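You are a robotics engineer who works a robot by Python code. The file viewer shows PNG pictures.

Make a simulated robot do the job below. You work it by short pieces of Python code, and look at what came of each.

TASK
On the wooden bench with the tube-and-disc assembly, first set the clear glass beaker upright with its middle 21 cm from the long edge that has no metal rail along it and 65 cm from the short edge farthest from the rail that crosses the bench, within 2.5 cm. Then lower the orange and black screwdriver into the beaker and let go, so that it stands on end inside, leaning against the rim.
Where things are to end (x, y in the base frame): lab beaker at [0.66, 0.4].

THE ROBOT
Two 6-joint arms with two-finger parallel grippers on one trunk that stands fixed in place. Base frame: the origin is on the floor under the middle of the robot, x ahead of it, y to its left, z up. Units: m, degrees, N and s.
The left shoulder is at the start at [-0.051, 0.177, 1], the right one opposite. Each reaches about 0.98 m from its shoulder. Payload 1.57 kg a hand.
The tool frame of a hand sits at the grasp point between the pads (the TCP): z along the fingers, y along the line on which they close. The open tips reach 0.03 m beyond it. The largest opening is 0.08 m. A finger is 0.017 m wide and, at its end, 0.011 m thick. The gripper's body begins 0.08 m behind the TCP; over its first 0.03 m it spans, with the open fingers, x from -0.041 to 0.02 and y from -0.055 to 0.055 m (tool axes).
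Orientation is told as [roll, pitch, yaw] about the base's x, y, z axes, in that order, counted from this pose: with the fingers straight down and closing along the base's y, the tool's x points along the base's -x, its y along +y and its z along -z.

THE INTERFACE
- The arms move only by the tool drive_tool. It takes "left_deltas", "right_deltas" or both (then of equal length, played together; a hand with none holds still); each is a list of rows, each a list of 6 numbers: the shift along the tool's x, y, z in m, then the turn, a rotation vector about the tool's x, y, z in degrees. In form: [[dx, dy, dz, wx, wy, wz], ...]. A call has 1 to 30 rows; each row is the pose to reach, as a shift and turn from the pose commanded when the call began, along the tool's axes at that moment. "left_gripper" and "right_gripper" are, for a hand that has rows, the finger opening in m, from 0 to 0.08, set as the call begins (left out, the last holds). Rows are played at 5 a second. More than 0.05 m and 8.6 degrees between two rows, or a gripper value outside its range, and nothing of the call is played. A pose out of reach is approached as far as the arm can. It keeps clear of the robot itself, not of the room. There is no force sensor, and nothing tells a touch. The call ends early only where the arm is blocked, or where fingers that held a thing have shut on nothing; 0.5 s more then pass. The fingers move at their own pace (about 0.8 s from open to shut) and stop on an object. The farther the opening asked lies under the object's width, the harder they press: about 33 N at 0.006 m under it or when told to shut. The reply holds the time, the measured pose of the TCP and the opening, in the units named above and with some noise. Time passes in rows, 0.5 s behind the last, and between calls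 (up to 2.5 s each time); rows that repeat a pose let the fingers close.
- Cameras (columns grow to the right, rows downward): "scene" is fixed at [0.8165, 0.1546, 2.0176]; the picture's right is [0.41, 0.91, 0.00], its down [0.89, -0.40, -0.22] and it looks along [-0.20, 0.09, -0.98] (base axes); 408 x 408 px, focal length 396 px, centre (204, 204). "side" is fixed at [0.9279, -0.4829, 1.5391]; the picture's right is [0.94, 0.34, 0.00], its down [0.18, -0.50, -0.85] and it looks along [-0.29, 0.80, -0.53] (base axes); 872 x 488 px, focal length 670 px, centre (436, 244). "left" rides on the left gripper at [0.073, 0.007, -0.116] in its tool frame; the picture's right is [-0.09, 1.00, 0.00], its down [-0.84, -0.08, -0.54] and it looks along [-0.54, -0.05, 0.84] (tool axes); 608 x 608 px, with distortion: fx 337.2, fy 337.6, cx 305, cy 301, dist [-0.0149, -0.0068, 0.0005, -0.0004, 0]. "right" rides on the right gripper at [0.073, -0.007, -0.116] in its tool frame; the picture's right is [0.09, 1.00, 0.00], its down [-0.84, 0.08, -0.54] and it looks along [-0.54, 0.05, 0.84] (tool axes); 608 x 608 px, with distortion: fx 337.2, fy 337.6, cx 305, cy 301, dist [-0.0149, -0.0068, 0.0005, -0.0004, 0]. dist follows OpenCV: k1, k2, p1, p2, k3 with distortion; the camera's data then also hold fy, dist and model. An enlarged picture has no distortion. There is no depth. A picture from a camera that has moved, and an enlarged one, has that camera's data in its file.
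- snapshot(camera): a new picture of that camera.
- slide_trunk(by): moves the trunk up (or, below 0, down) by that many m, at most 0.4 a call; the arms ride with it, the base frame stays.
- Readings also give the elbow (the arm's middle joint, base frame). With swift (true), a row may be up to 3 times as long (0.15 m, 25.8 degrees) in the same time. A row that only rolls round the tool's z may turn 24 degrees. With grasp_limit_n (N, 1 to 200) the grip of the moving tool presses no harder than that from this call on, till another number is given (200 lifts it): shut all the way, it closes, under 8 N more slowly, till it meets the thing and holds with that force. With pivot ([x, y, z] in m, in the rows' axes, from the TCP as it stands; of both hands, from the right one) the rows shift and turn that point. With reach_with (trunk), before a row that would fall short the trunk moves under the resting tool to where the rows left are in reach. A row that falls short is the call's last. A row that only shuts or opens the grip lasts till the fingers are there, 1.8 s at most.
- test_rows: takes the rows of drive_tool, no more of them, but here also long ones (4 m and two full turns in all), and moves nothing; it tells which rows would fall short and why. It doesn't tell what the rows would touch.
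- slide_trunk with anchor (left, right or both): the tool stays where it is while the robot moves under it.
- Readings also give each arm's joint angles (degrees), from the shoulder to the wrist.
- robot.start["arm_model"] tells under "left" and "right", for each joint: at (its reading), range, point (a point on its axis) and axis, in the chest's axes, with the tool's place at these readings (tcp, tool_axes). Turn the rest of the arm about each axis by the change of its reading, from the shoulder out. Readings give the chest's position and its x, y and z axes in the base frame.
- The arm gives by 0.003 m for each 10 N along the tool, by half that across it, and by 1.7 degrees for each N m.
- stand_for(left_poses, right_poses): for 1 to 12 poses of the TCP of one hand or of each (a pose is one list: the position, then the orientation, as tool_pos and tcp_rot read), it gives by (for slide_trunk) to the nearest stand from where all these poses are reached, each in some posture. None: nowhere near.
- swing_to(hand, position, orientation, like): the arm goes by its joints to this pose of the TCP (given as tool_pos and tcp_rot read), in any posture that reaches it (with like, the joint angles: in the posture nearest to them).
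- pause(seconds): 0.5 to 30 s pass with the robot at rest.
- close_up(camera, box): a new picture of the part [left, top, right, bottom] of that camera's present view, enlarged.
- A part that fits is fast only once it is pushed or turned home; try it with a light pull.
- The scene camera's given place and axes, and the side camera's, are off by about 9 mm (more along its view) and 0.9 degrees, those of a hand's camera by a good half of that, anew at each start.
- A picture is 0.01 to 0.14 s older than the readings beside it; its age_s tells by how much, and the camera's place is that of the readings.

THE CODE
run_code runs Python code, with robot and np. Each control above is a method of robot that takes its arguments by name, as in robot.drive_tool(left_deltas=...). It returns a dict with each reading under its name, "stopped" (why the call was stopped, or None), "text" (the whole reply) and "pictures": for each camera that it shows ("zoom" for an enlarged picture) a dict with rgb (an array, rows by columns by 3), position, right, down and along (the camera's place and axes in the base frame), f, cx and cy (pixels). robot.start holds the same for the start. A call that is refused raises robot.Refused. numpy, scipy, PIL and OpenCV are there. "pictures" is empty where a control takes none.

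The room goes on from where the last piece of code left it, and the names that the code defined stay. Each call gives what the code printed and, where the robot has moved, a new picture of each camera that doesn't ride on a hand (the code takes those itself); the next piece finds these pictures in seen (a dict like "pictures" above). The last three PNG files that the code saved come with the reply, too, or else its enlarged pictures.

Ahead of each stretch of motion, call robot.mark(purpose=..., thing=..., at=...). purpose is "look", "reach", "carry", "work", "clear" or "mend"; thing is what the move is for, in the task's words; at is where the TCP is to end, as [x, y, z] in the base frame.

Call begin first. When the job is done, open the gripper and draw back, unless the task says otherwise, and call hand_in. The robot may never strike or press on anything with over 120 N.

Request:
begin()

```text
The code runs in /workdir/runs/start0.
time: 0.0
left_tool_pos: [0.3214, 0.38, 1.2409]
left_tcp_rot: [0.0, 0.0, 0.1]
left_gripper_width: 0.0799
left_joint angles: [33.5, -0.6, 0.0, 59.0, 4.3, 83.5, -33.7]
left_elbow: [-0.0069, 0.1752, 1.3396]
right_tool_pos: [0.4086, 0.0604, 1.2687]
right_tcp_rot: [0.0, 0.0, 0.0]
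right_gripper_width: 0.08
right_joint angles: [-31.3, 24.6, 0.0, 42.2, -4.0, 83.3, 31.6]
right_elbow: [0.1117, -0.1018, 1.294]
trunk travel left (down, up): [-0.282, 0.046]
chest position: [-0.0808, 0.0005, 1.0054]
chest axes: [[0.9908, 0.0, -0.1354], [0.0, 1.0, 0.0], [0.1354, 0.0, 0.9908]]
at 0 s; pictures: scene, side
```

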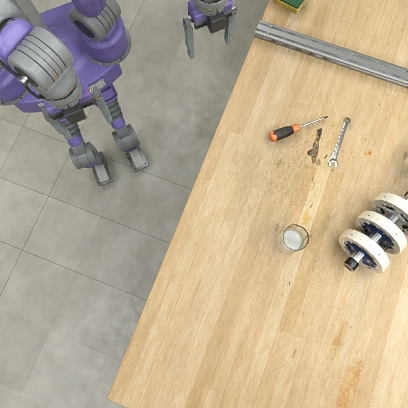

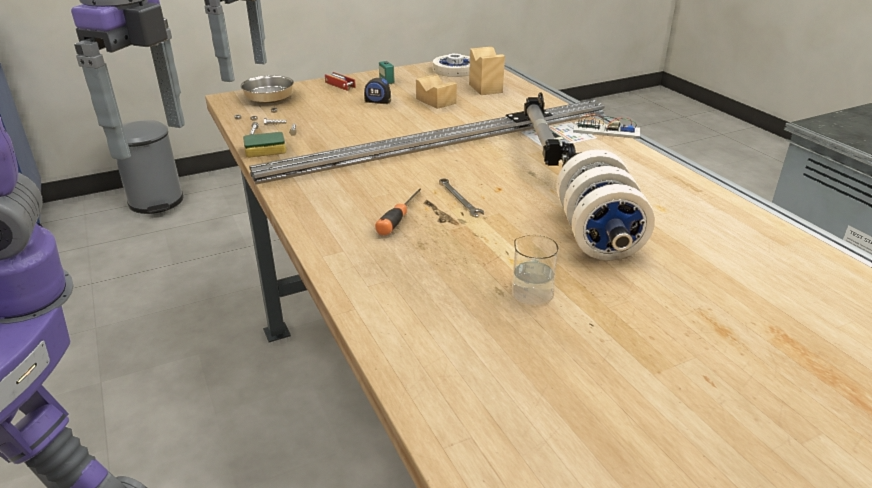

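```python
import numpy as np, cv2
from PIL import Image
S=robot.start
print(S.keys())
print(S['arm_model'])
for k,v in S['pictures'].items():
    print(k,{a:(b if a!='rgb' else b.shape) for a,b in v.items()})
def save(p,name,scale=1):
    im=Image.fromarray(np.asarray(p['rgb']).astype(np.uint8))
    if scale!=1: im=im.resize((int(im.width*scale),int(im.height*scale)),Image.LANCZOS)
    im.save(name)
z1=robot.close_up(camera='side',box=[480,210,600,330]); print(z1['text'])
z2=robot.close_up(camera='scene',box=[250,90,370,270])
z3=robot.close_up(camera='side',box=[360,160,500,260])
for i,z in enumerate([z1,z2,z3]):
    p=z['pictures']['zoom']; print({a:(b if a!='rgb' else b.shape) for a,b in p.items()}); save(p,f'z{i}.png')
```

```text
dict_keys(['stopped', 'text', 'time', 'left_tool_pos', 'left_tcp_rot', 'left_gripper_width', 'left_joint angles', 'left_elbow', 'right_tool_pos', 'right_tcp_rot', 'right_gripper_width', 'right_joint angles', 'right_elbow', 'trunk travel left (down, up)', 'chest position', 'chest axes', 'pictures', 'arm_model'])
{'left': {'at': [33.47, -0.63, 0.0, 58.96, 4.31, 83.52, -33.71], 'range': [[-129.0, 129.0], [-52.0, 84.0], [0.0, 0.0], [28.0, 167.0], [-164.0, 164.0], [-115.0, 115.0], [-172.0, 172.0]], 'point': [[0.03, 0.1766, -0.1619], [0.03, 0.1766, 0.0], [0.0291, 0.1759, 0.103], [0.0269, 0.1745, 0.3432], [0.2533, 0.3242, 0.5065], [0.3367, 0.3794, 0.5065], [0.3455, 0.3794, 0.4421]], 'axis': [[0.0, 0.0, 1.0], [0.0, 0.0, 0.0], [0.0, 0.0, 0.0], [0.0, 0.0, 0.0], [-0.8341, -0.5516, 0.0], [-0.55, 0.8318, -0.0752], [-0.1354, 0.0, 0.9908]], 'slides': [False, False, False, False, False, False, False], 'tcp': [0.3665, 0.3794, 0.2885], 'tool_axes': [[-0.9908, -0.0001, -0.1354], [-0.0001, 1.0, -0.0001], [0.1354, 0.0, -0.9908]]}, 'right': {'at': [-31.34, 24.63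, 0.0, 42.23, -4.04, 83.31, 31.55], 'range': [[-129.0, 129.0], [-52.0, 84.0], [0.0, 0.0], [28.0, 167.0], [-164.0, 164.0], [-115.0, 115.0], [-172.0, 172.0]], 'point': [[0.03, -0.1766, -0.1619], [0.03, -0.1766, 0.0], [0.0666, -0.1542, 0.0936], [0.1522, -0.1022, 0.312], [0.334, 0.0086, 0.5466], [0.4194, 0.0606, 0.5466], [0.4283, 0.0606, 0.4822]], 'axis': [[0.0, 0.0, -1.0], [0.0, 0.0, 0.0], [0.0, 0.0, 0.0], [0.0, 0.0, 0.0], [0.8541, 0.5201, 0.0], [-0.5188, 0.852, -0.0705], [0.136, 0.0008, -0.9907]], 'slides': [False, False, False, False, False, False, False], 'tcp': [0.4493, 0.0607, 0.3286], 'tool_axes': [[-0.9907, -0.0003, -0.136], [-0.0004, 1.0, 0.0007], [0.136, 0.0008, -0.9907]]}}
scene {'position': array([0.8165, 0.1546, 2.0176]), 'right': array([0.4089, 0.9126, 0.    ]), 'down': array([ 0.8903, -0.3989, -0.2198]), 'along': array([-0.2006,  0.0899, -0.9755]), 'f': 395.9, 'cx': 204.0, 'cy': 204.0, 'age_s': 0.054, 'rgb': (408, 408, 3)}
right {'position': array([0.3352, 0.0544, 1.3837]), 'right': array([-9.120e-02,  9.958e-01,  6.000e-04]), 'down': array([0.8372, 0.0763, 0.5416]), 'along': array([ 0.5393,  0.0499, -0.8406]), 'f': 337.2, 'cx': 305.0, 'cy': 301.0, 'fy': 337.6, 'dist': array([-0.0149, -0.0068,  0.0005, -0.0004,  0.    ]), 'model': 'radial', 'age_s': 0.055, 'rgb': (608, 608, 3)}
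left {'position': array([0.2486, 0.3865, 1.3544]), 'right': array([ 9.270e-02,  9.957e-01, -7.000e-04]), 'down': array([ 0.836 , -0.0775,  0.5433]), 'along': array([ 0.5409, -0.051 , -0.8396]), 'f': 337.2, 'cx': 305.0, 'cy': 301.0, 'fy': 337.6, 'dist': array([-0.0149, -0.0068,  0.0005, -0.0004,  0.    ]), 'model': 'radial', 'age_s': 0.052, 'rgb': (608, 608, 3)}
side {'position': array([ 0.9279, -0.4829,  1.5391]), 'right': array([0.9419, 0.336 , 0.    ]), 'down': array([ 0.177 , -0.4962, -0.85  ]), 'along': array([-0.2856,  0.8006, -0.5268]), 'f': 670.4, 'cx': 436.0, 'cy': 244.0, 'age_s': 0.025, 'rgb': (488, 872, 3)}
4.07 times; it has an f, cx and cy of its own
{'position': array([ 0.9279, -0.4829,  1.5391]), 'right': array([0.9419, 0.336 , 0.    ]), 'down': array([ 0.177 , -0.4962, -0.85  ]), 'along': array([-0.2856,  0.8006, -0.5268]), 'f': 2726.2, 'cx': 13.1, 'cy': 138.3, 'age_s': 0.025, 'rgb': (488, 872, 3)}
{'position': array([0.8165, 0.1546, 2.0176]), 'right': array([0.4089, 0.9126, 0.    ]), 'down': array([ 0.8903, -0.3989, -0.2198]), 'along': array([-0.2006,  0.0899, -0.9755]), 'f': 897.4, 'cx': -36.3, 'cy': 258.4, 'age_s': 0.054, 'rgb': (408, 408, 3)}
{'position': array([ 0.9279, -0.4829,  1.5391]), 'right': array([0.9419, 0.336 , 0.    ]), 'down': array([ 0.177 , -0.4962, -0.85  ]), 'along': array([-0.2856,  0.8006, -0.5268]), 'f': 3271.5, 'cx': 465.3, 'cy': 409.9, 'age_s': 0.025, 'rgb': (488, 872, 3)}
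at 0 s; pictures: z0.png, z1.png, z2.png
```

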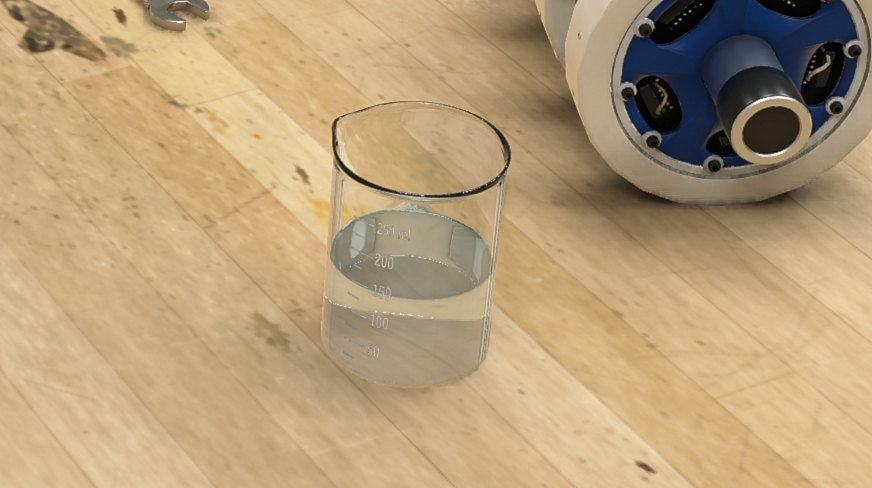

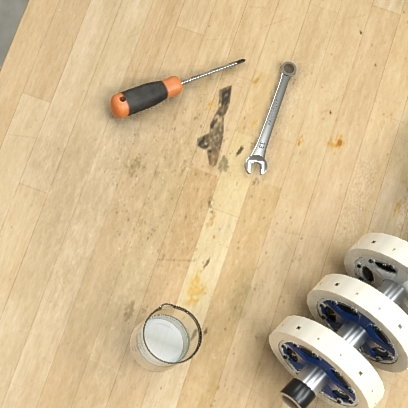

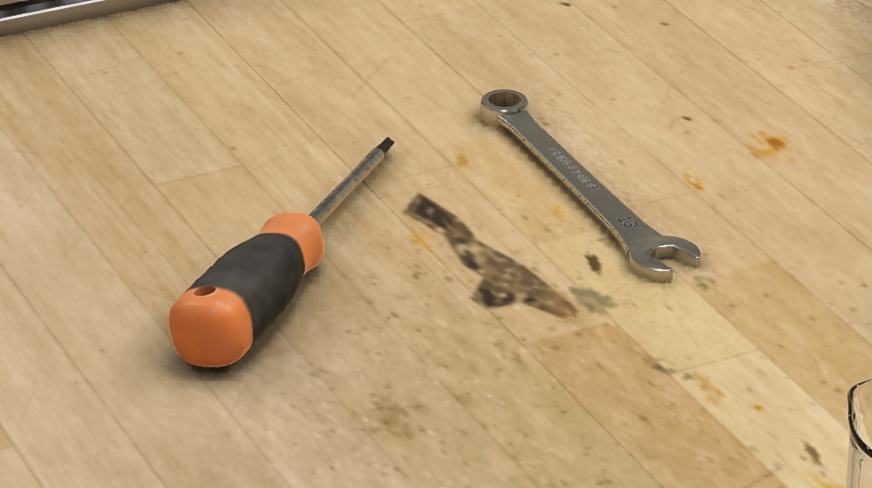

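```python
def ray(p,u,v):
    fx=p['f']; fy=p.get('fy',fx)
    if 'dist' in p and p['dist'] is not None:
        K=np.array([[fx,0,p['cx']],[0,fy,p['cy']],[0,0,1.]])
        x,y=cv2.undistortPoints(np.array([[[u,v]]],float),K,np.array(p['dist'],float))[0,0]
    else: x,y=(u-p['cx'])/fx,(v-p['cy'])/fy
    d=np.array(p['along'])+x*np.array(p['right'])+y*np.array(p['down'])
    return np.array(p['position']),d/np.linalg.norm(d)
def onz(p,u,v,z):
    o,d=ray(p,u,v); return o+d*(z-o[2])/d[2]
def tri(*obs):
    A=np.zeros((3,3));b=np.zeros(3);rs=[ray(*o) for o in obs]
    for o,d in rs:
        M=np.eye(3)-np.outer(d,d);A+=M;b+=M@o
    X=np.linalg.solve(A,b)
    return X,[round(float(np.linalg.norm(np.cross(X-o,d))),4) for o,d in rs]
def proj(p,X):
    d=np.array(X)-p['position']; z=d@p['along']; x=d@p['right']/z; y=d@p['down']/z
    if 'dist' in p:
        k1,k2,p1,p2,k3=p['dist']; r2=x*x+y*y; s=1+k1*r2+k2*r2*r2
        x,y=x*s+2*p1*x*y+p2*(r2+2*x*x),y*s+p1*(r2+2*y*y)+2*p2*x*y
    return np.array([p['cx']+p['f']*x,p['cy']+p.get('fy',p['f'])*y])
np.set_printoptions(precision=4,suppress=True)
Z0,Z1,Z2=[z['pictures']['zoom'] for z in (z1,z2,z3)]
print('tip',tri((Z1,244,60),(Z2,391,141)))
print('ring',tri((Z1,289,69),(Z2,505,99)))
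print('hole',tri((Z1,123,99),(Z2,205,291)))
print('knot',tri((Z1,226,87),(Z2,413,199)))
print('stain',tri((Z1,335,142),(Z2,769,145)))
print('rim c',tri((Z1,172,334),(Z0,421,148)))
P=S['pictures']
save(P['left'],'a.png',1.5);save(P['right'],'b.png',1.5);save(P['scene'],'c.png',2.5)
```

```text
tip (array([0.475 , 0.7206, 0.8799]), [0.0106, 0.0106])
ring (array([0.5125, 0.7677, 0.8848]), [0.0112, 0.0112])
hole (array([0.4657, 0.537 , 0.9007]), [0.0097, 0.0097])
knot (array([0.4991, 0.6821, 0.8748]), [0.0101, 0.0101])
stain (array([0.6305, 0.7775, 0.8779]), [0.0094, 0.0094])
rim c (array([0.778 , 0.4372, 0.9658]), [0.0061, 0.0061])
at 0 s; pictures: a.png, b.png, c.png
```

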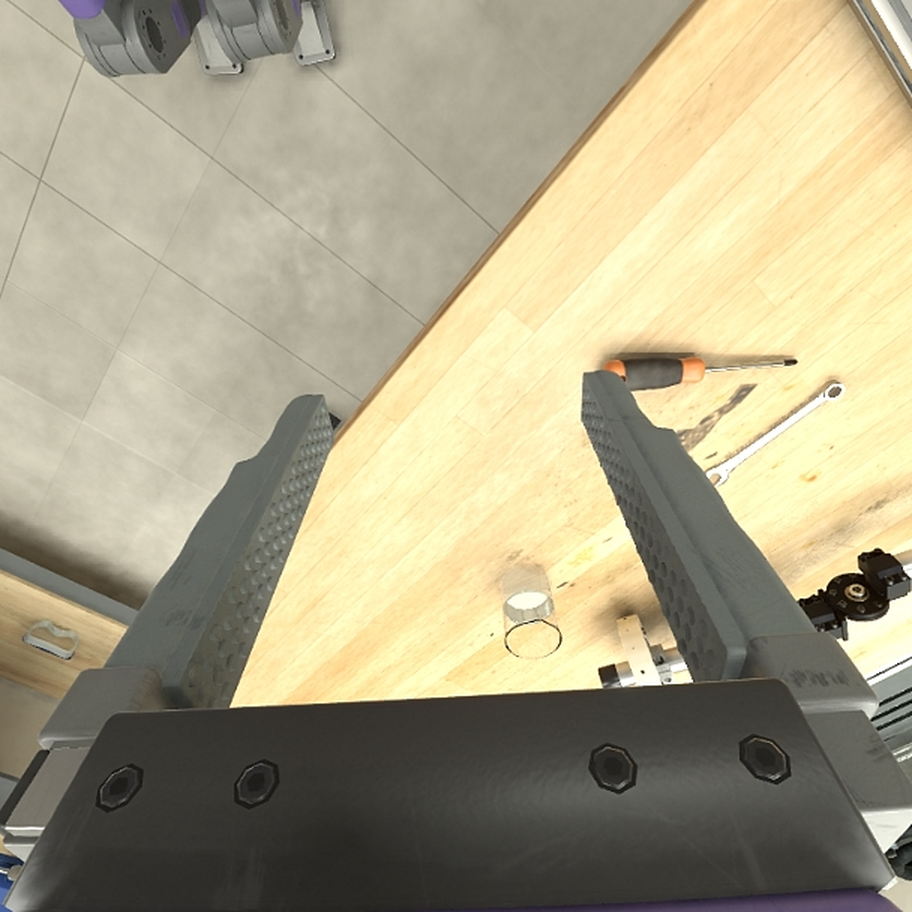

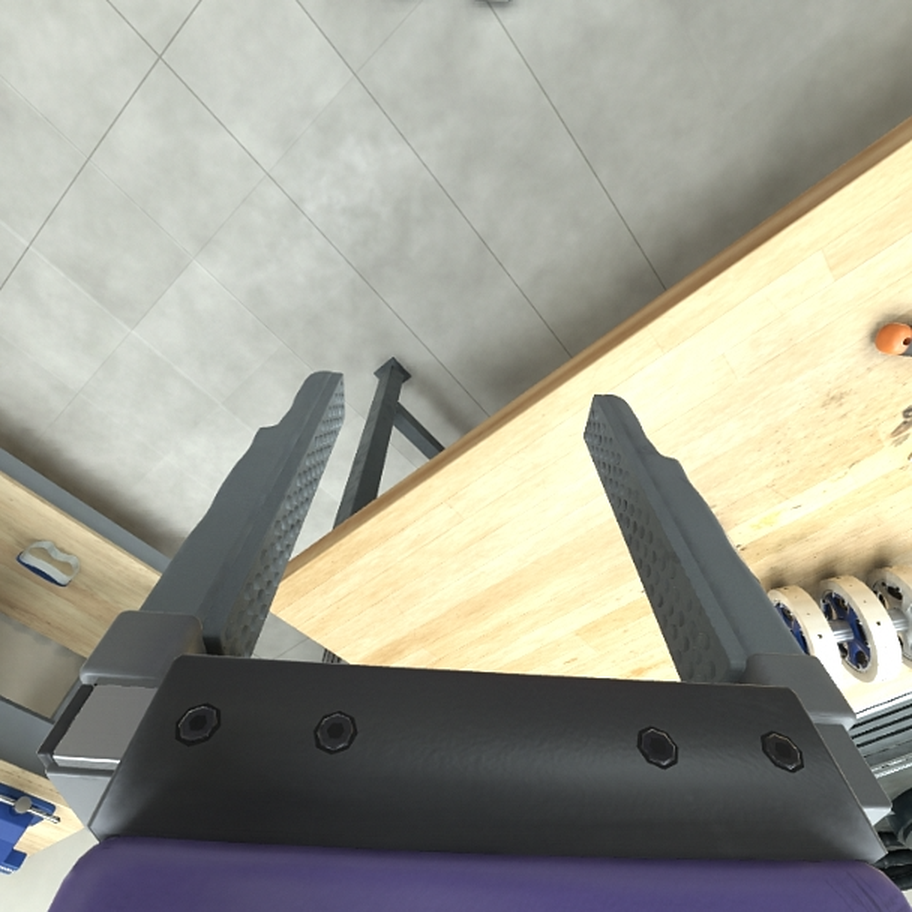

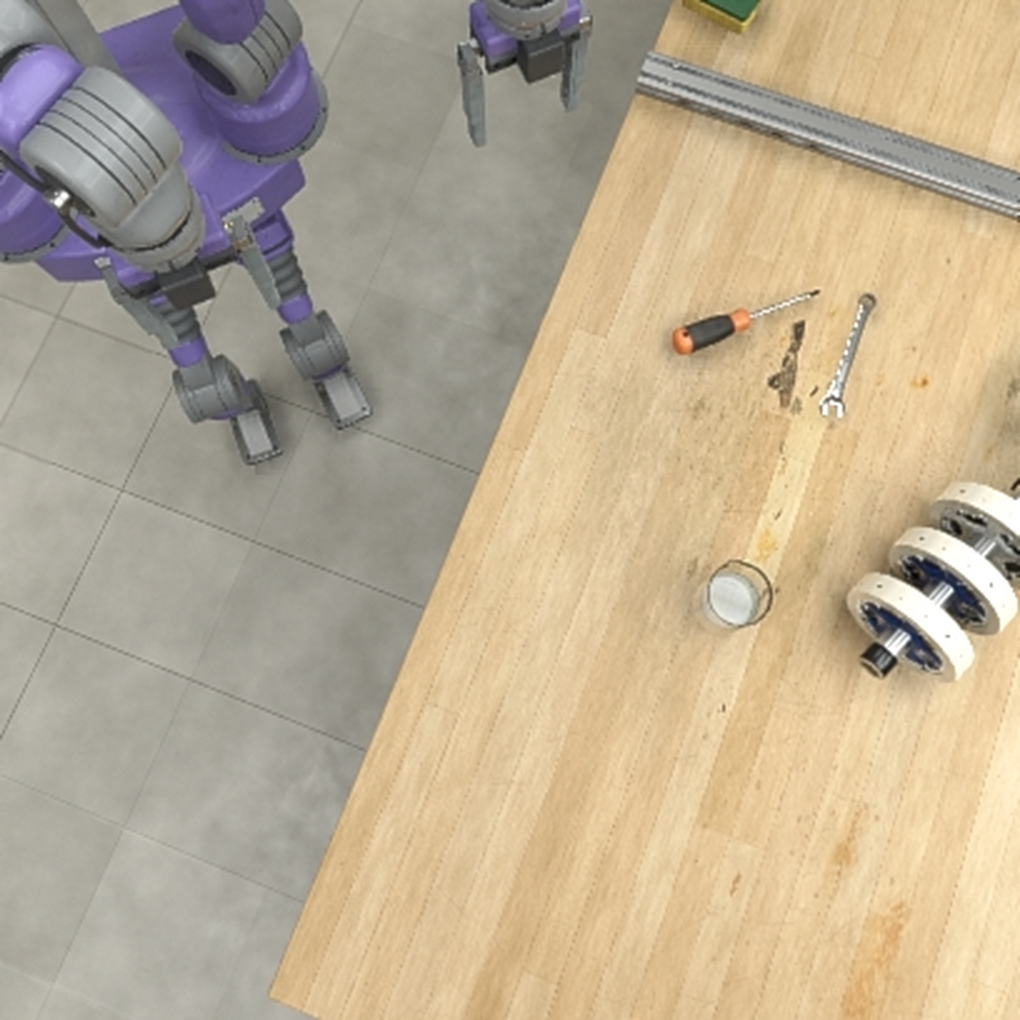

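```python
def zoom(cam,box,name=None,scale=1):
    p=robot.close_up(camera=cam,box=box)['pictures']['zoom']
    if name: save(p,name,scale)
    return p
F1=zoom('side',[40,50,260,173],'a.png',1.5)
F2=zoom('scene',[170,0,245,75],'b.png',2.5)
F3=zoom('scene',[35,70,125,160],'c.png',2.5)
for nm,c in (('L',S['left_tool_pos']),('R',S['right_tool_pos'])):
    for s in (-1,1):
        X=np.array(c)+[0,s*0.04,-0.03]
        print(nm,s,X,proj(F1,X)*1.5,proj(F2,X)*2.5,proj(F3,X)*2.5)
```

```text
L -1 [0.3214 0.34   1.2109] [1185.2729  214.9718] [264.2232 762.3486] [1750.0147 -158.0895]
L 1 [0.3214 0.42   1.2109] [1355.547   123.2107] [697.7074 589.457 ] [2111.2616 -302.1699]
R -1 [0.4086 0.0204 1.2387] [556.6176 668.9145] [-1414.9081  1876.113 ] [350.6997 770.0733]
R 1 [0.4086 0.1004 1.2387] [843.9706 504.5245] [-928.9967 1678.4946] [755.6371 605.3867]
at 0 s; pictures: a.png, b.png, c.png
```

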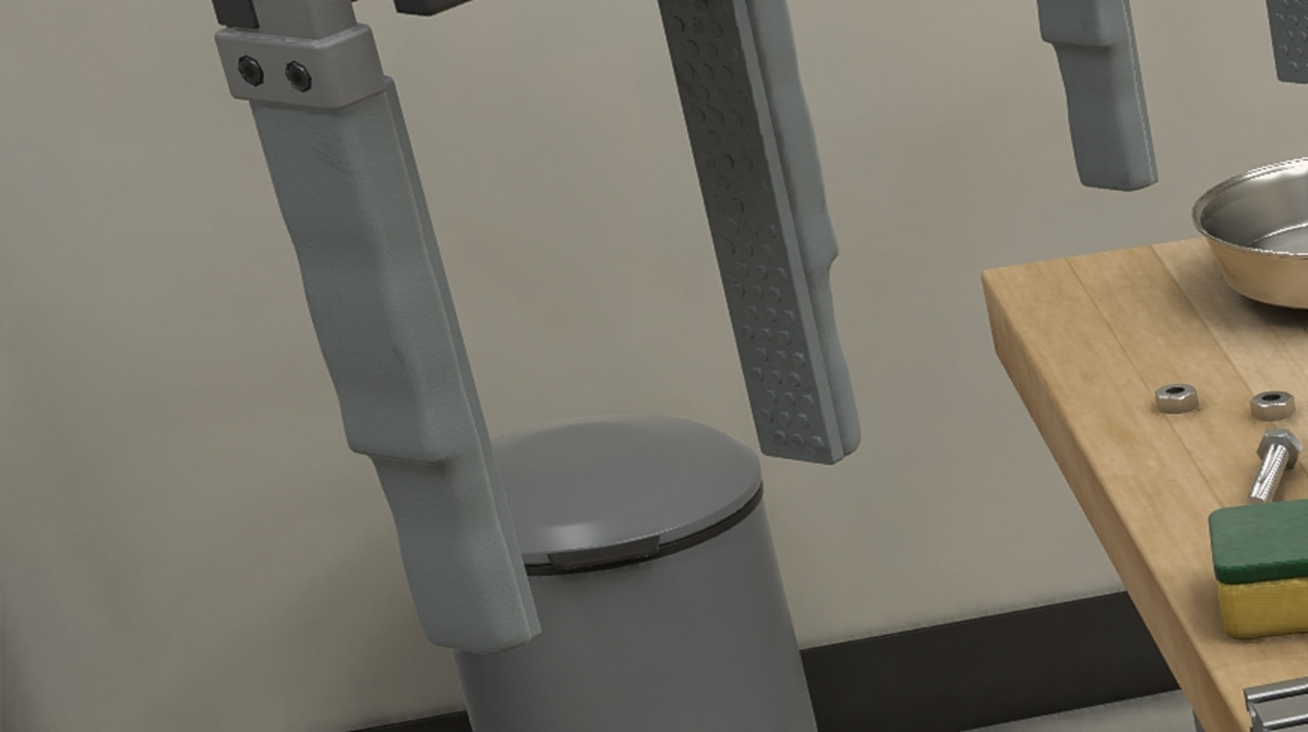

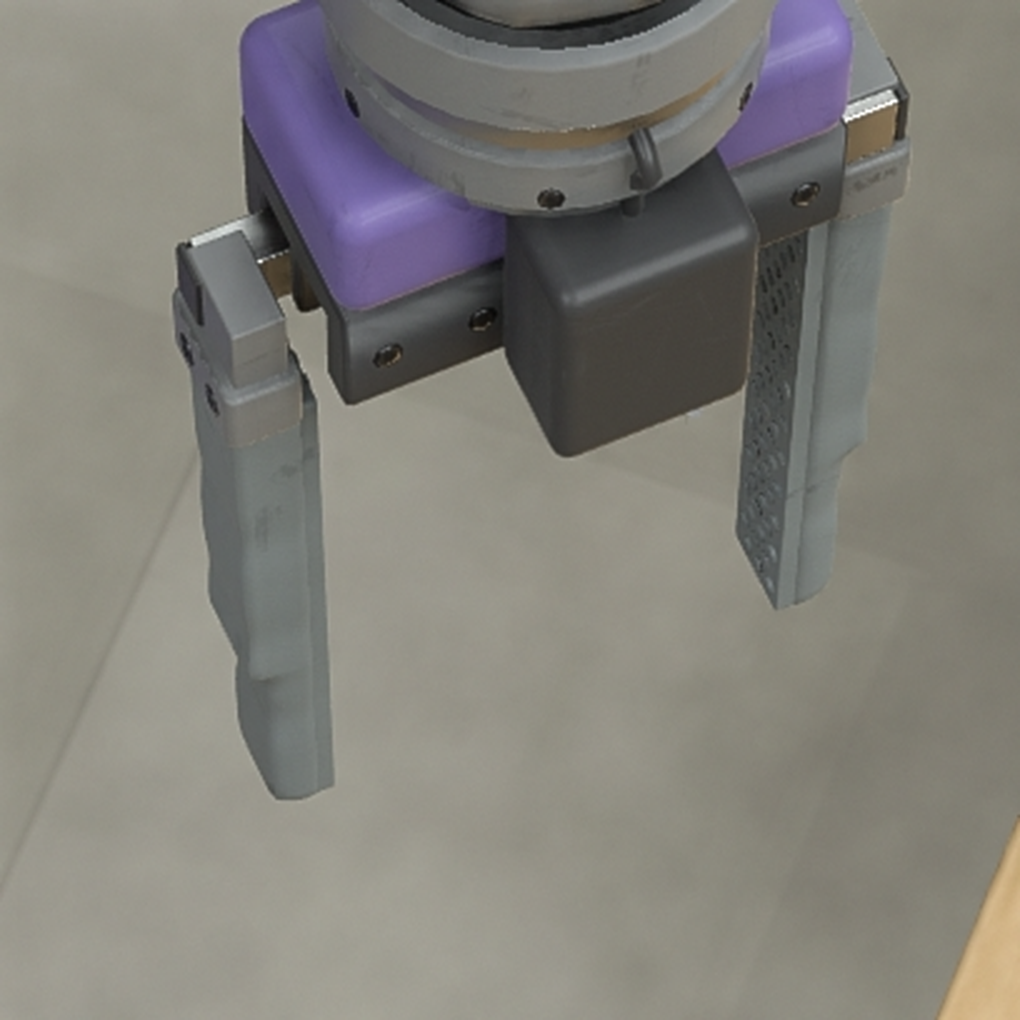

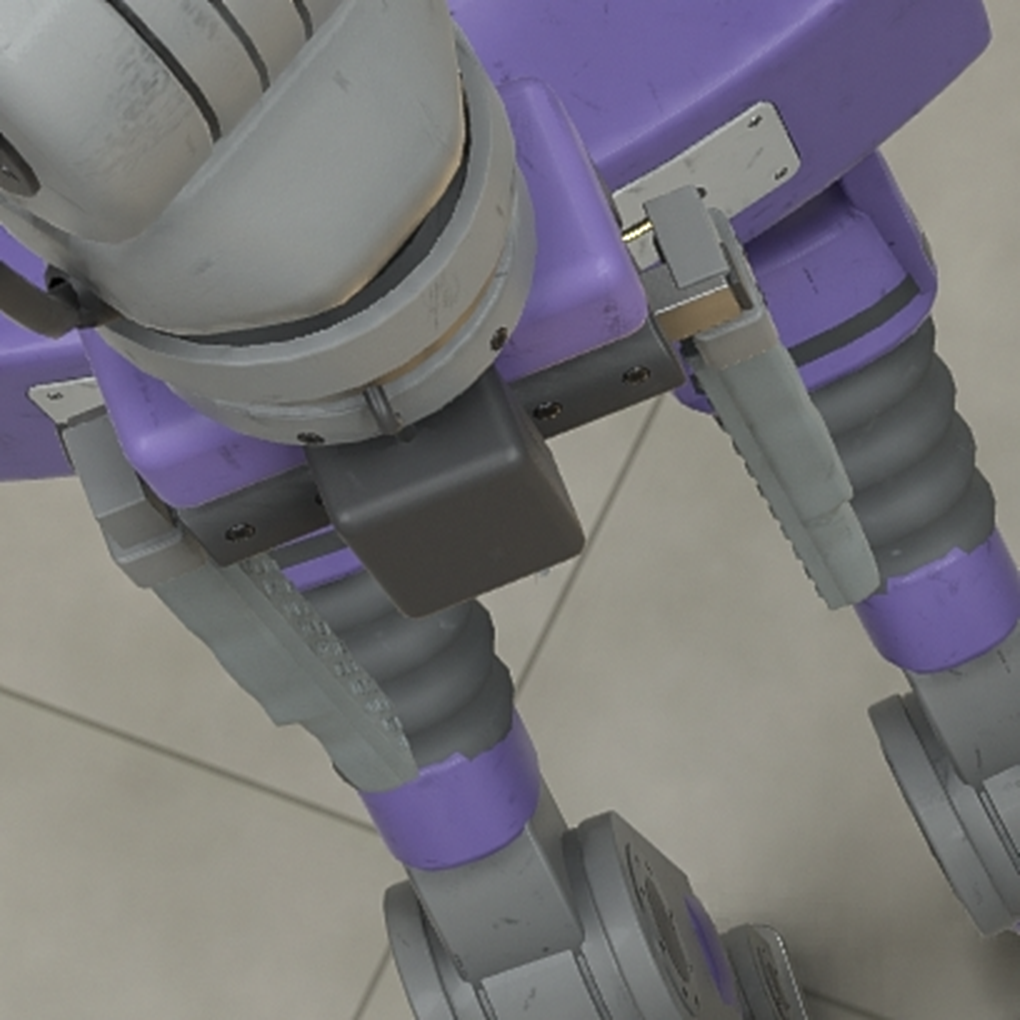

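```python
def projN(p,X):
    d=X-p['position']; z=d@p['along']; x=d@p['right']/z; y=d@p['down']/z
    if 'dist' in p:
        k1,k2,p1,p2,k3=p['dist']; r2=x*x+y*y; s=1+k1*r2+k2*r2*r2
        x,y=x*s+2*p1*x*y+p2*(r2+2*x*x),y*s+p1*(r2+2*y*y)+2*p2*x*y
    return p['cx']+p['f']*x,p['cy']+p.get('fy',p['f'])*y,z
def ortho(tiles,z,x0,x1,y0,y1,res):
    xs=np.arange(x0,x1,res);ys=np.arange(y0,y1,res)
    X=np.stack(list(np.meshgrid(xs,ys,indexing='ij'))+[np.full((len(xs),len(ys)),z)],-1)
    out=np.zeros((len(xs),len(ys),3),np.uint8)
    for p in tiles:
        u,v,zz=projN(p,X); h,w=p['rgb'].shape[:2]
        m=(u>1)&(u<w-2)&(v>1)&(v<h-2)&(zz>0)
        im=cv2.remap(np.asarray(p['rgb'],np.uint8),(u-0.5).astype(np.float32),(v-0.5).astype(np.float32),cv2.INTER_LINEAR)
        out[m]=im[m]
    return out
T={}
T['scene']=[zoom('scene',[a,b,a+110,b+110]) for a in (98,198,298) for b in (0,100,200,298) if not(a==98 and b==0)]
T['side']=[zoom('side',[a,b,a+232,b+130]) for a in (240,460) for b in (120,240,358)]
T['left']=[zoom('left',[a,b,a+210,b+210]) for a in (198,398) for b in (70,270)]
T['right']=[zoom('right',[a,b,a+220,b+220]) for a in (170,388) for b in (60,270)]
O={k:ortho(v,0.88,0.15,1.15,-0.25,1.0,0.001) for k,v in T.items()}
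Image.fromarray(O['scene']).save('a.png');Image.fromarray(O['side']).save('b.png');Image.fromarray(np.hstack([O['left'],O['right']])[::2,::2]).save('c.png')
print({a:(b if a!='rgb' else b.shape) for a,b in T['left'][0].items()})
```

```text
{'position': array([0.2486, 0.3865, 1.3544]), 'right': array([ 0.0927,  0.9957, -0.0007]), 'down': array([ 0.836 , -0.0775,  0.5433]), 'along': array([ 0.5409, -0.051 , -0.8396]), 'f': 964.6, 'cx': 309.5, 'cy': 668.0, 'age_s': 0.052, 'rgb': (608, 608, 3)}
at 0 s; pictures: a.png, b.png, c.png
```

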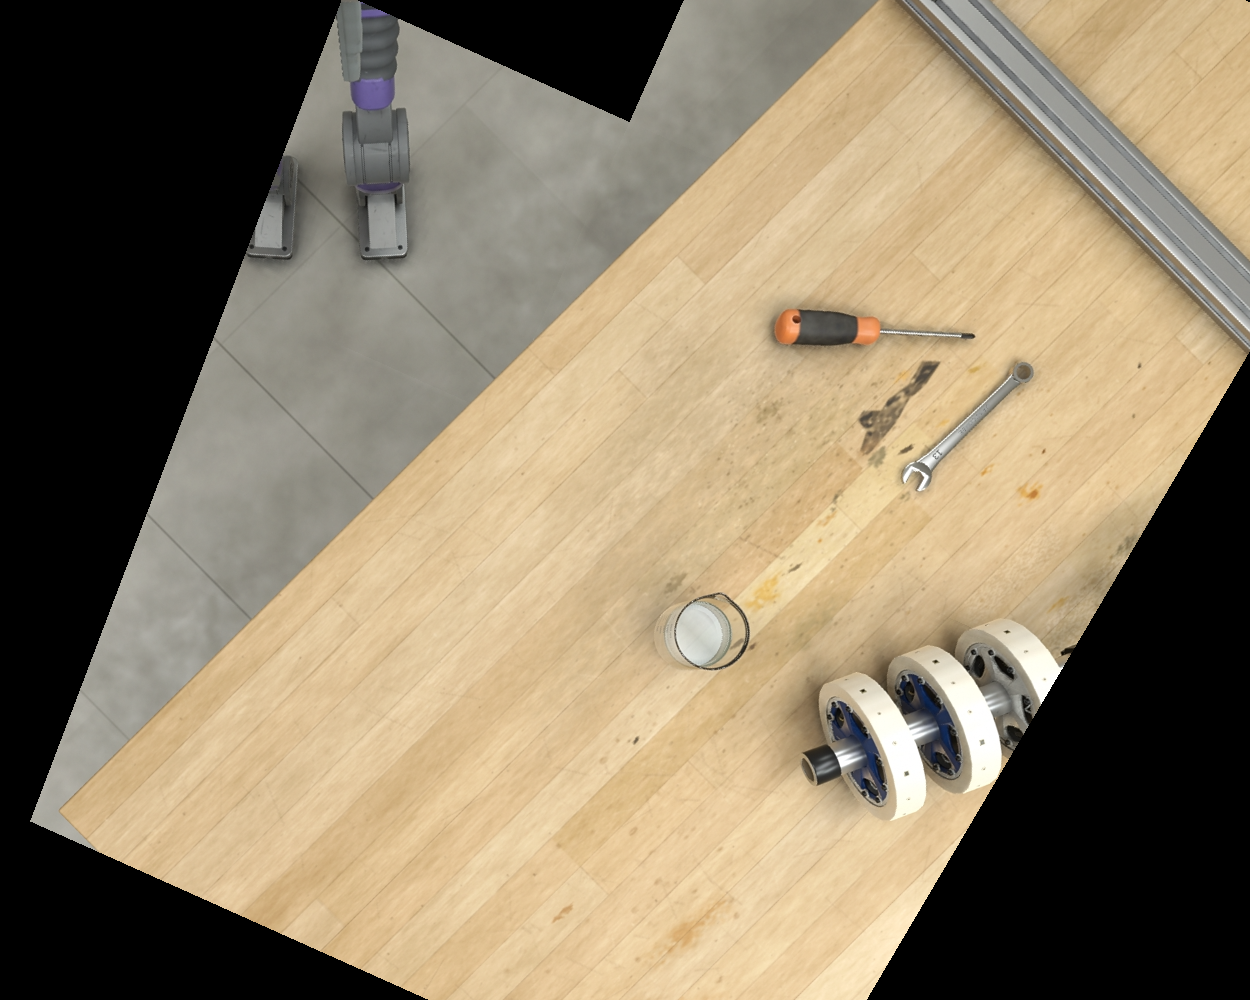

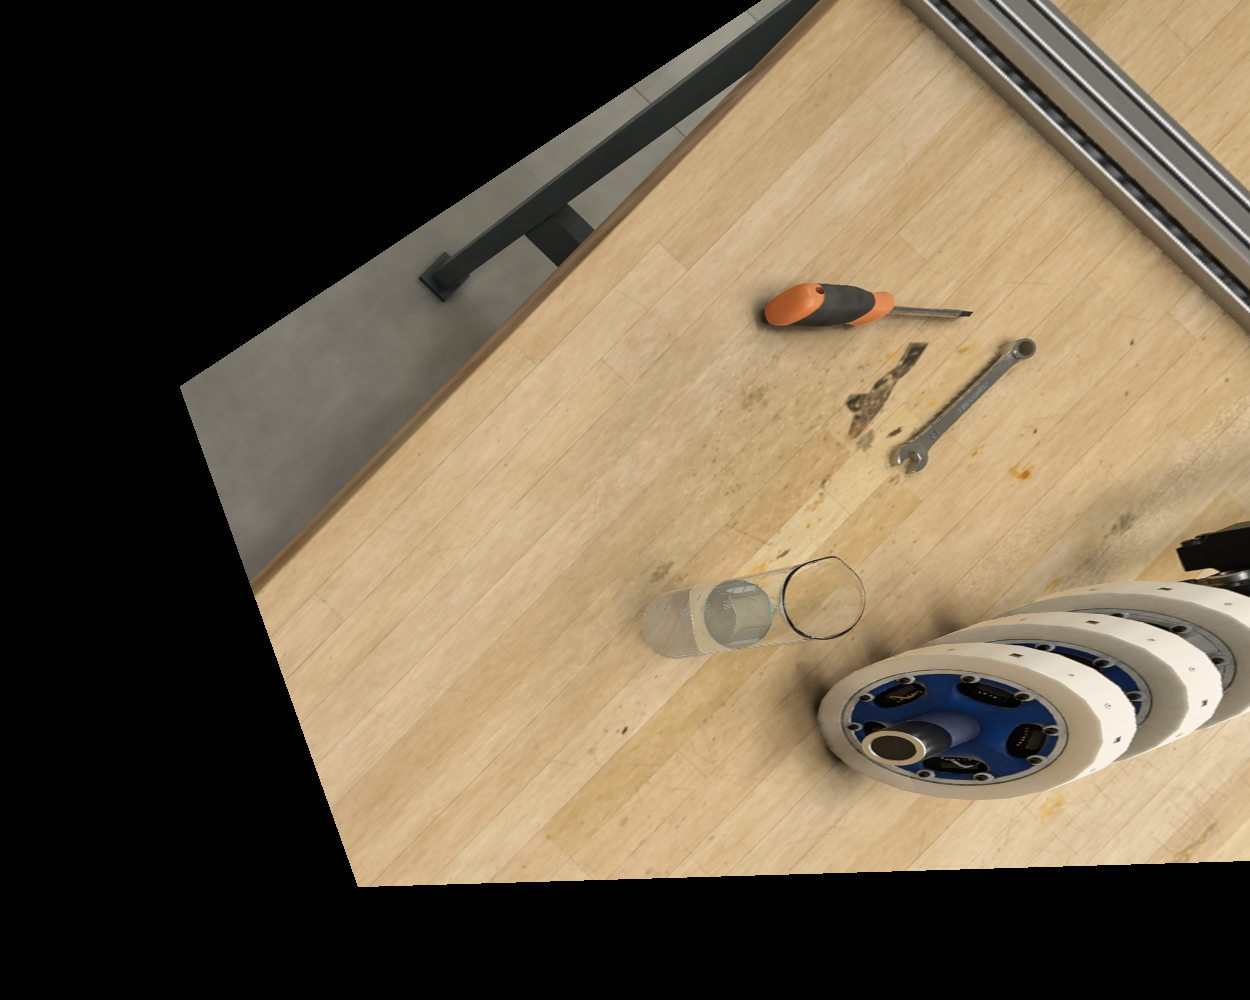

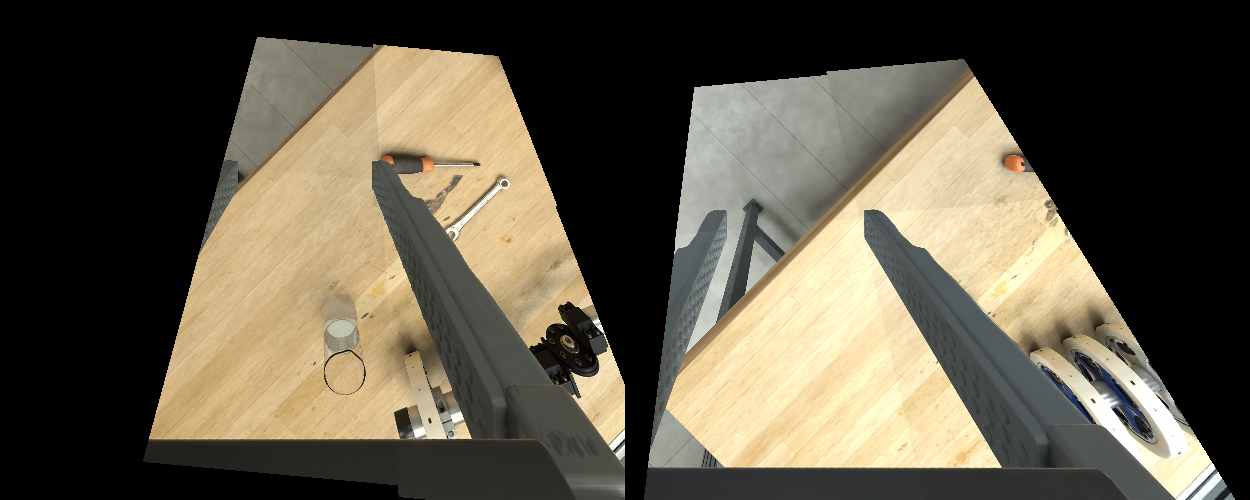

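```python
def hp(im):
    g=cv2.cvtColor(im,cv2.COLOR_RGB2GRAY).astype(np.float32)
    return cv2.GaussianBlur(g,(0,0),1.2)-cv2.GaussianBlur(g,(0,0),6)
def woodmask(im):
    h=cv2.cvtColor(im,cv2.COLOR_RGB2HSV)
    m=(h[...,0]>10)&(h[...,0]<32)&(h[...,1]>40)&(h[...,2]>110)
    return cv2.morphologyEx(m.astype(np.uint8),cv2.MORPH_CLOSE,np.ones((7,7),np.uint8))
def match(A,B,half=40,sr=35,step=50,thr=0.55):
    a,b=hp(A),hp(B);ma,mb=woodmask(A),woodmask(B);out=[]
    for r in range(half+sr,A.shape[0]-half-sr,step):
        for c in range(half+sr,A.shape[1]-half-sr,step):
            if ma[r-half-8:r+half+8,c-half-8:c+half+8].min()==0: continue
            R=cv2.matchTemplate(b[r-half-sr:r+half+sr,c-half-sr:c+half+sr],a[r-half:r+half,c-half:c+half],cv2.TM_CCOEFF_NORMED)
            _,mx,_,(j,i)=cv2.minMaxLoc(R)
            if mx<thr or i in(0,2*sr) or j in (0,2*sr): continue
            r2,c2=r+i-sr,c+j-sr
            if mb[r2-half:r2+half,c2-half:c2+half].min()==0: continue
            out.append((r,c,r2,c2,mx))
    return np.array(out)
M={k:match(O['scene'],O[k]) for k in ('side','left','right')}
for k in M:
    print(k,len(M[k])); print([(int(m[0]),int(m[1]),int(m[2]-m[0]),int(m[3]-m[1]),round(m[4],2)) for m in M[k][::3]])
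HL=zoom('left',[180,180,440,440],'a.png',1.5);HR=zoom('right',[180,180,440,440],'b.png',1.5)
for nm,c,p in (('L',S['left_tool_pos'],HL),('R',S['right_tool_pos'],HR)):
    for s in (-1,1):
        for t in (-1,1):
            X=np.array(c)+[t*0.0085,s*0.04,-0.03]
            print(nm,s,t,proj(p,X)*1.5)
```

```text
side 98
[(125, 875, -20, -17, np.float64(0.94)), (175, 875, -19, -16, np.float64(0.96)), (225, 775, -16, -17, np.float64(0.95)), (225, 925, -20, -14, np.float64(0.96)), (275, 725, -14, -18, np.float64(0.95)), (275, 1025, -22, -11, np.float64(0.96)), (325, 725, -14, -17, np.float64(0.94)), (325, 1075, -24, -8, np.float64(0.71)), (375, 675, -12, -17, np.float64(0.95)), (425, 575, -10, -17, np.float64(0.96)), (425, 725, -13, -15, np.float64(0.95)), (425, 1075, -20, -9, np.float64(0.94)), (475, 575, -10, -16, np.float64(0.95)), (475, 725, -13, -14, np.float64(0.97)), (475, 1025, -20, -8, np.float64(0.97)), (525, 525, -9, -16, np.float64(0.95)), (525, 675, -12, -14, np.float64(0.97)), (525, 825, -15, -12, np.float64(0.97)), (525, 975, -18, -9, np.float64(0.95)), (575, 475, -7, -16, np.float64(0.97)), (575, 625, -10, -14, np.float64(0.93)), (575, 1025, -19, -7, np.float64(0.88)), (625, 475, -7, -15, np.float64(0.96)), (675, 325, -32, 11, np.float64(0.57)), (675, 475, -7, -14, np.float64(0.97)), (725, 375, -5, -14, np.float64(0.95)), (725, 525, -8, -13, np.float64(0.95)), (725, 675, -10, -11, np.float64(0.96)), (775, 425, -6, -13, np.float64(0.97)), (775, 575, -9, -11, np.float64(0.98)), (775, 725, -11, -10, np.float64(0.96)), (825, 525, -8, -11, np.float64(0.98)), (825, 675, -10, -10, np.float64(0.96))]
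left 62
[(175, 825, -8, -13, np.float64(0.95)), (175, 975, -7, -18, np.float64(0.88)), (225, 875, -9, -14, np.float64(0.93)), (275, 725, -10, -10, np.float64(0.88)), (325, 675, -10, -9, np.float64(0.94)), (325, 1025, -13, -16, np.float64(0.82)), (425, 575, -11, -7, np.float64(0.96)), (425, 1075, -13, -18, np.float64(0.62)), (475, 625, -12, -8, np.float64(0.96)), (475, 1025, -14, -16, np.float64(0.97)), (525, 525, -12, -6, np.float64(0.97)), (525, 675, -12, -9, np.float64(0.96)), (575, 475, -12, -5, np.float64(0.95)), (575, 625, -12, -8, np.float64(0.94)), (625, 525, -12, -6, np.float64(0.96)), (675, 475, -13, -5, np.float64(0.96)), (725, 425, -12, -5, np.float64(0.98)), (725, 575, -13, -7, np.float64(0.97)), (775, 525, -13, -6, np.float64(0.97)), (825, 425, -12, -5, np.float64(0.97)), (825, 575, -14, -6, np.float64(0.97))]
right 59
[(275, 725, -6, -21, np.float64(0.62)), (375, 625, -10, -15, np.float64(0.92)), (425, 625, -10, -15, np.float64(0.84)), (425, 775, -12, -18, np.float64(0.91)), (475, 775, -13, -17, np.float64(0.93)), (525, 775, -14, -17, np.float64(0.94)), (575, 825, -15, -17, np.float64(0.93)), (625, 425, -13, -8, np.float64(0.93)), (675, 325, -14, -5, np.float64(0.94)), (675, 475, -15, -8, np.float64(0.93)), (725, 325, -14, -5, np.float64(0.92)), (725, 475, -16, -8, np.float64(0.92)), (775, 275, -15, -3, np.float64(0.94)), (775, 425, -16, -7, np.float64(0.94)), (775, 575, -17, -10, np.float64(0.93)), (825, 325, -16, -4, np.float64(0.94)), (825, 475, -18, -7, np.float64(0.94)), (825, 625, -17, -12, np.float64(0.69)), (875, 425, -18, -6, np.float64(0.95)), (875, 575, -19, -9, np.float64(0.94))]
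L -1 -1 [137.4628 270.6821]
L -1 1 [165.1353 379.4062]
L 1 -1 [739.9195 219.0818]
L 1 1 [734.2471 333.447 ]
R -1 -1 [135.5845 221.3478]
R -1 1 [141.3448 334.5785]
R 1 -1 [732.0758 271.5659]
R 1 1 [705.2157 379.3768]
at 0 s; pictures: a.png, b.png
```

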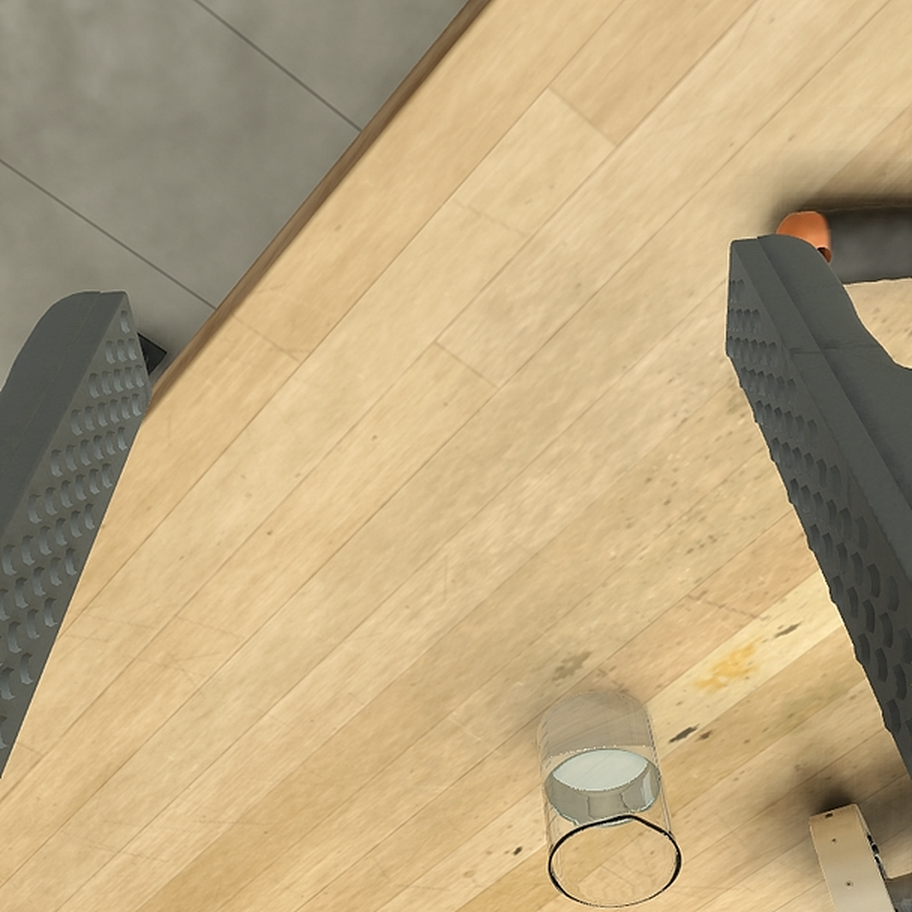

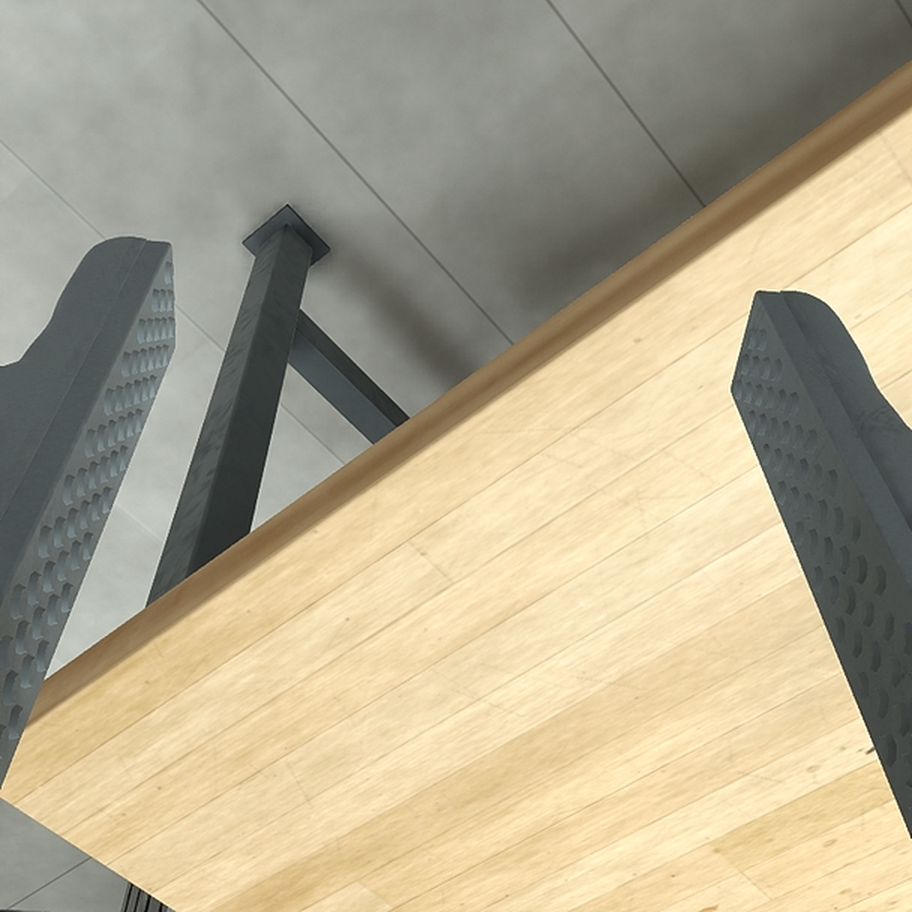

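```python
from scipy.spatial.transform import Rotation as Rot
from scipy.optimize import least_squares
def corr(p,c):
    # c: 3 shift in camera axes, 3 rotvec in camera axes
    A=np.stack([p['right'],p['down'],p['along']],1)
    B=A@Rot.from_rotvec(c[3:]).as_matrix()
    q=dict(p);q['position']=p['position']+A@c[:3];q['right'],q['down'],q['along']=B.T
    return q
cams=['scene','side','left','right']
Lp=np.array(S['left_tool_pos']);Rp=np.array(S['right_tool_pos'])
fo=[('side',F1,1.5,'R',1,-1,541,632),('side',F1,1.5,'R',1,1,835,464),('side',F1,1.5,'R',-1,1,761,454),('side',F1,1.5,'L',1,-1,1157,181),('side',F1,1.5,'L',-1,1,1277,81),
('scene',F2,2.5,'L',1,-1,334,785),('scene',F2,2.5,'L',1,1,778,609),('scene',F2,2.5,'L',-1,1,737,531),('scene',F3,2.5,'R',1,-1,417,777),('scene',F3,2.5,'R',1,1,833,609),
('left',HL,1.5,'L',-1,-1,125,291),('left',HL,1.5,'L',1,-1,151,393),('left',HL,1.5,'L',-1,1,731,241),('left',HL,1.5,'L',1,1,726,350),
('right',HR,1.5,'R',-1,-1,171,242),('right',HR,1.5,'R',1,-1,176,348),('right',HR,1.5,'R',-1,1,757,291),('right',HR,1.5,'R',1,1,731,392)]
def o2X(r,c): return np.stack([0.15+r*0.001,-0.25+c*0.001,np.full(len(r),0.88)],1)
mo={}
for k in M:
    m=M[k][M[k][:,4]>0.85]
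    Xa,Xb=o2X(m[:,0],m[:,1]),o2X(m[:,2],m[:,3])
    def loc(p,X):
        A=np.stack([p['right'],p['down'],p['along']],1); return (X-p['position'])@A
    mo[k]=(loc(P['scene'],Xa),loc(P[k],Xb))
def hit(p,d,z):
    A=np.stack([p['right'],p['down'],p['along']],1); D=d@A.T
    return p['position']+D*((z-p['position'][2])/D[:,2])[:,None]
def res(x):
    C={k:x[6*i:6*i+6] for i,k in enumerate(cams)}; zt=x[24]; tz,hw,ho=x[25:28]; dL=x[28:31];dR=x[31:34]
    r=[]
    for k in cams:
        s=1 if k in('scene','side') else 0.55
        r+=list(C[k][:3]/(np.array([0.006,0.006,0.009])*s))+list(C[k][3:]/np.radians(0.6*s))
    r+=[(tz-0.03)/0.001,(hw-0.0085)/0.0005,(ho-0.04)/0.0004]+list(dL/0.0005)+list(dR/0.0005)
    for k,p,sc,h,t,s,u,v in fo:
        X=(Lp if h=='L' else Rp)+[t*hw,s*ho,-tz]
        if k in('scene','side'): X=X+(dL if h=='L' else dR)
        r+=list((proj(corr(p,C[k]),X)*sc-[u,v])/2.5)
    for k in mo:
        a=hit(corr(P['scene'],C['scene']),mo[k][0],zt);b=hit(corr(P[k],C[k]),mo[k][1],zt)
        r+=list(((a-b)[:,:2]/0.0008).ravel())
    return np.array(r)
x0=np.zeros(34);x0[24:28]=[0.88,0.03,0.0085,0.04]
sol=least_squares(res,x0,loss='soft_l1',x_scale=0.001)
x=sol.x;cov=np.linalg.inv(sol.jac.T@sol.jac);sd=np.sqrt(np.diag(cov))
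C={k:x[6*i:6*i+6] for i,k in enumerate(cams)};ZT=x[24]
for i,k in enumerate(cams): print(k,C[k][:3],np.degrees(C[k][3:]),sd[6*i:6*i+3],np.degrees(sd[6*i+3:6*i+6]))
print(x[24:],sd[24],np.sqrt(np.mean(sol.fun**2)));print(sol.fun[33:69])
Zc0,Zc1,Zc2=corr(Z0,C['side']),corr(Z1,C['scene']),corr(Z2,C['side'])
print('tip',tri((Zc1,244,60),(Zc2,391,141)))
print('hole',tri((Zc1,123,99),(Zc2,205,291)))
print('stain',tri((Zc1,335,142),(Zc2,769,145)))
print('rim c',tri((Zc1,172,334),(Zc0,421,148)))
O2={k:ortho([corr(p,C[k]) for p in T[k]],ZT,0.15,1.15,-0.25,1.0,0.001) for k in ['scene']}
Image.fromarray(O2['scene']).save('a.png')
B1=zoom('scene',[260,204,328,272],'b.png',2.5);D1=zoom('scene',[264,94,332,162],'c.png',2.5)
```

```text
scene [-0.004   0.0092 -0.0052] [ 0.2166 -0.2558 -0.2506] [0.0019 0.0017 0.0022] [0.0899 0.0967 0.0814]
side [-0.0002  0.0045 -0.0016] [-0.4249  0.584   0.4636] [0.0016 0.0011 0.0021] [0.0329 0.0745 0.0546]
left [ 0.0012 -0.0007 -0.0026] [ 0.5304  0.104  -0.0754] [0.0003 0.0006 0.0011] [0.0507 0.065  0.0818]
right [-0.0037 -0.001  -0.006 ] [ 0.2565 -0.1797  0.1223] [0.0003 0.0006 0.0011] [0.0514 0.0675 0.0658]
[ 0.859   0.0301  0.0083  0.041  -0.0003 -0.0002 -0.0003 -0.      0.0002
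  0.0003] 0.0013004982134372225 0.47615460974558005
[ 0.1124  0.8055 -0.6584 -0.0117  0.2428 -0.238   0.6975 -0.3326  0.3198
 -0.7439  0.3012 -0.2438 -0.4039  0.2527 -0.1629  0.0535  0.7021 -0.2728
 -0.6729  0.4664  0.0194 -0.033   0.3169  0.6729 -0.0468 -0.2856 -0.0353
 -0.3003 -0.2629  0.2721 -0.7036  0.0799  0.304  -0.2897  0.2598 -0.3742]
tip (array([0.4796, 0.721 , 0.8654]), [0.0004, 0.0004])
hole (array([0.4709, 0.5332, 0.8902]), [0.0, 0.0])
stain (array([0.6361, 0.7804, 0.8603]), [0.0009, 0.0009])
rim c (array([0.7849, 0.4327, 0.954 ]), [0.0003, 0.0003])
at 0 s; pictures: a.png, b.png, c.png
```

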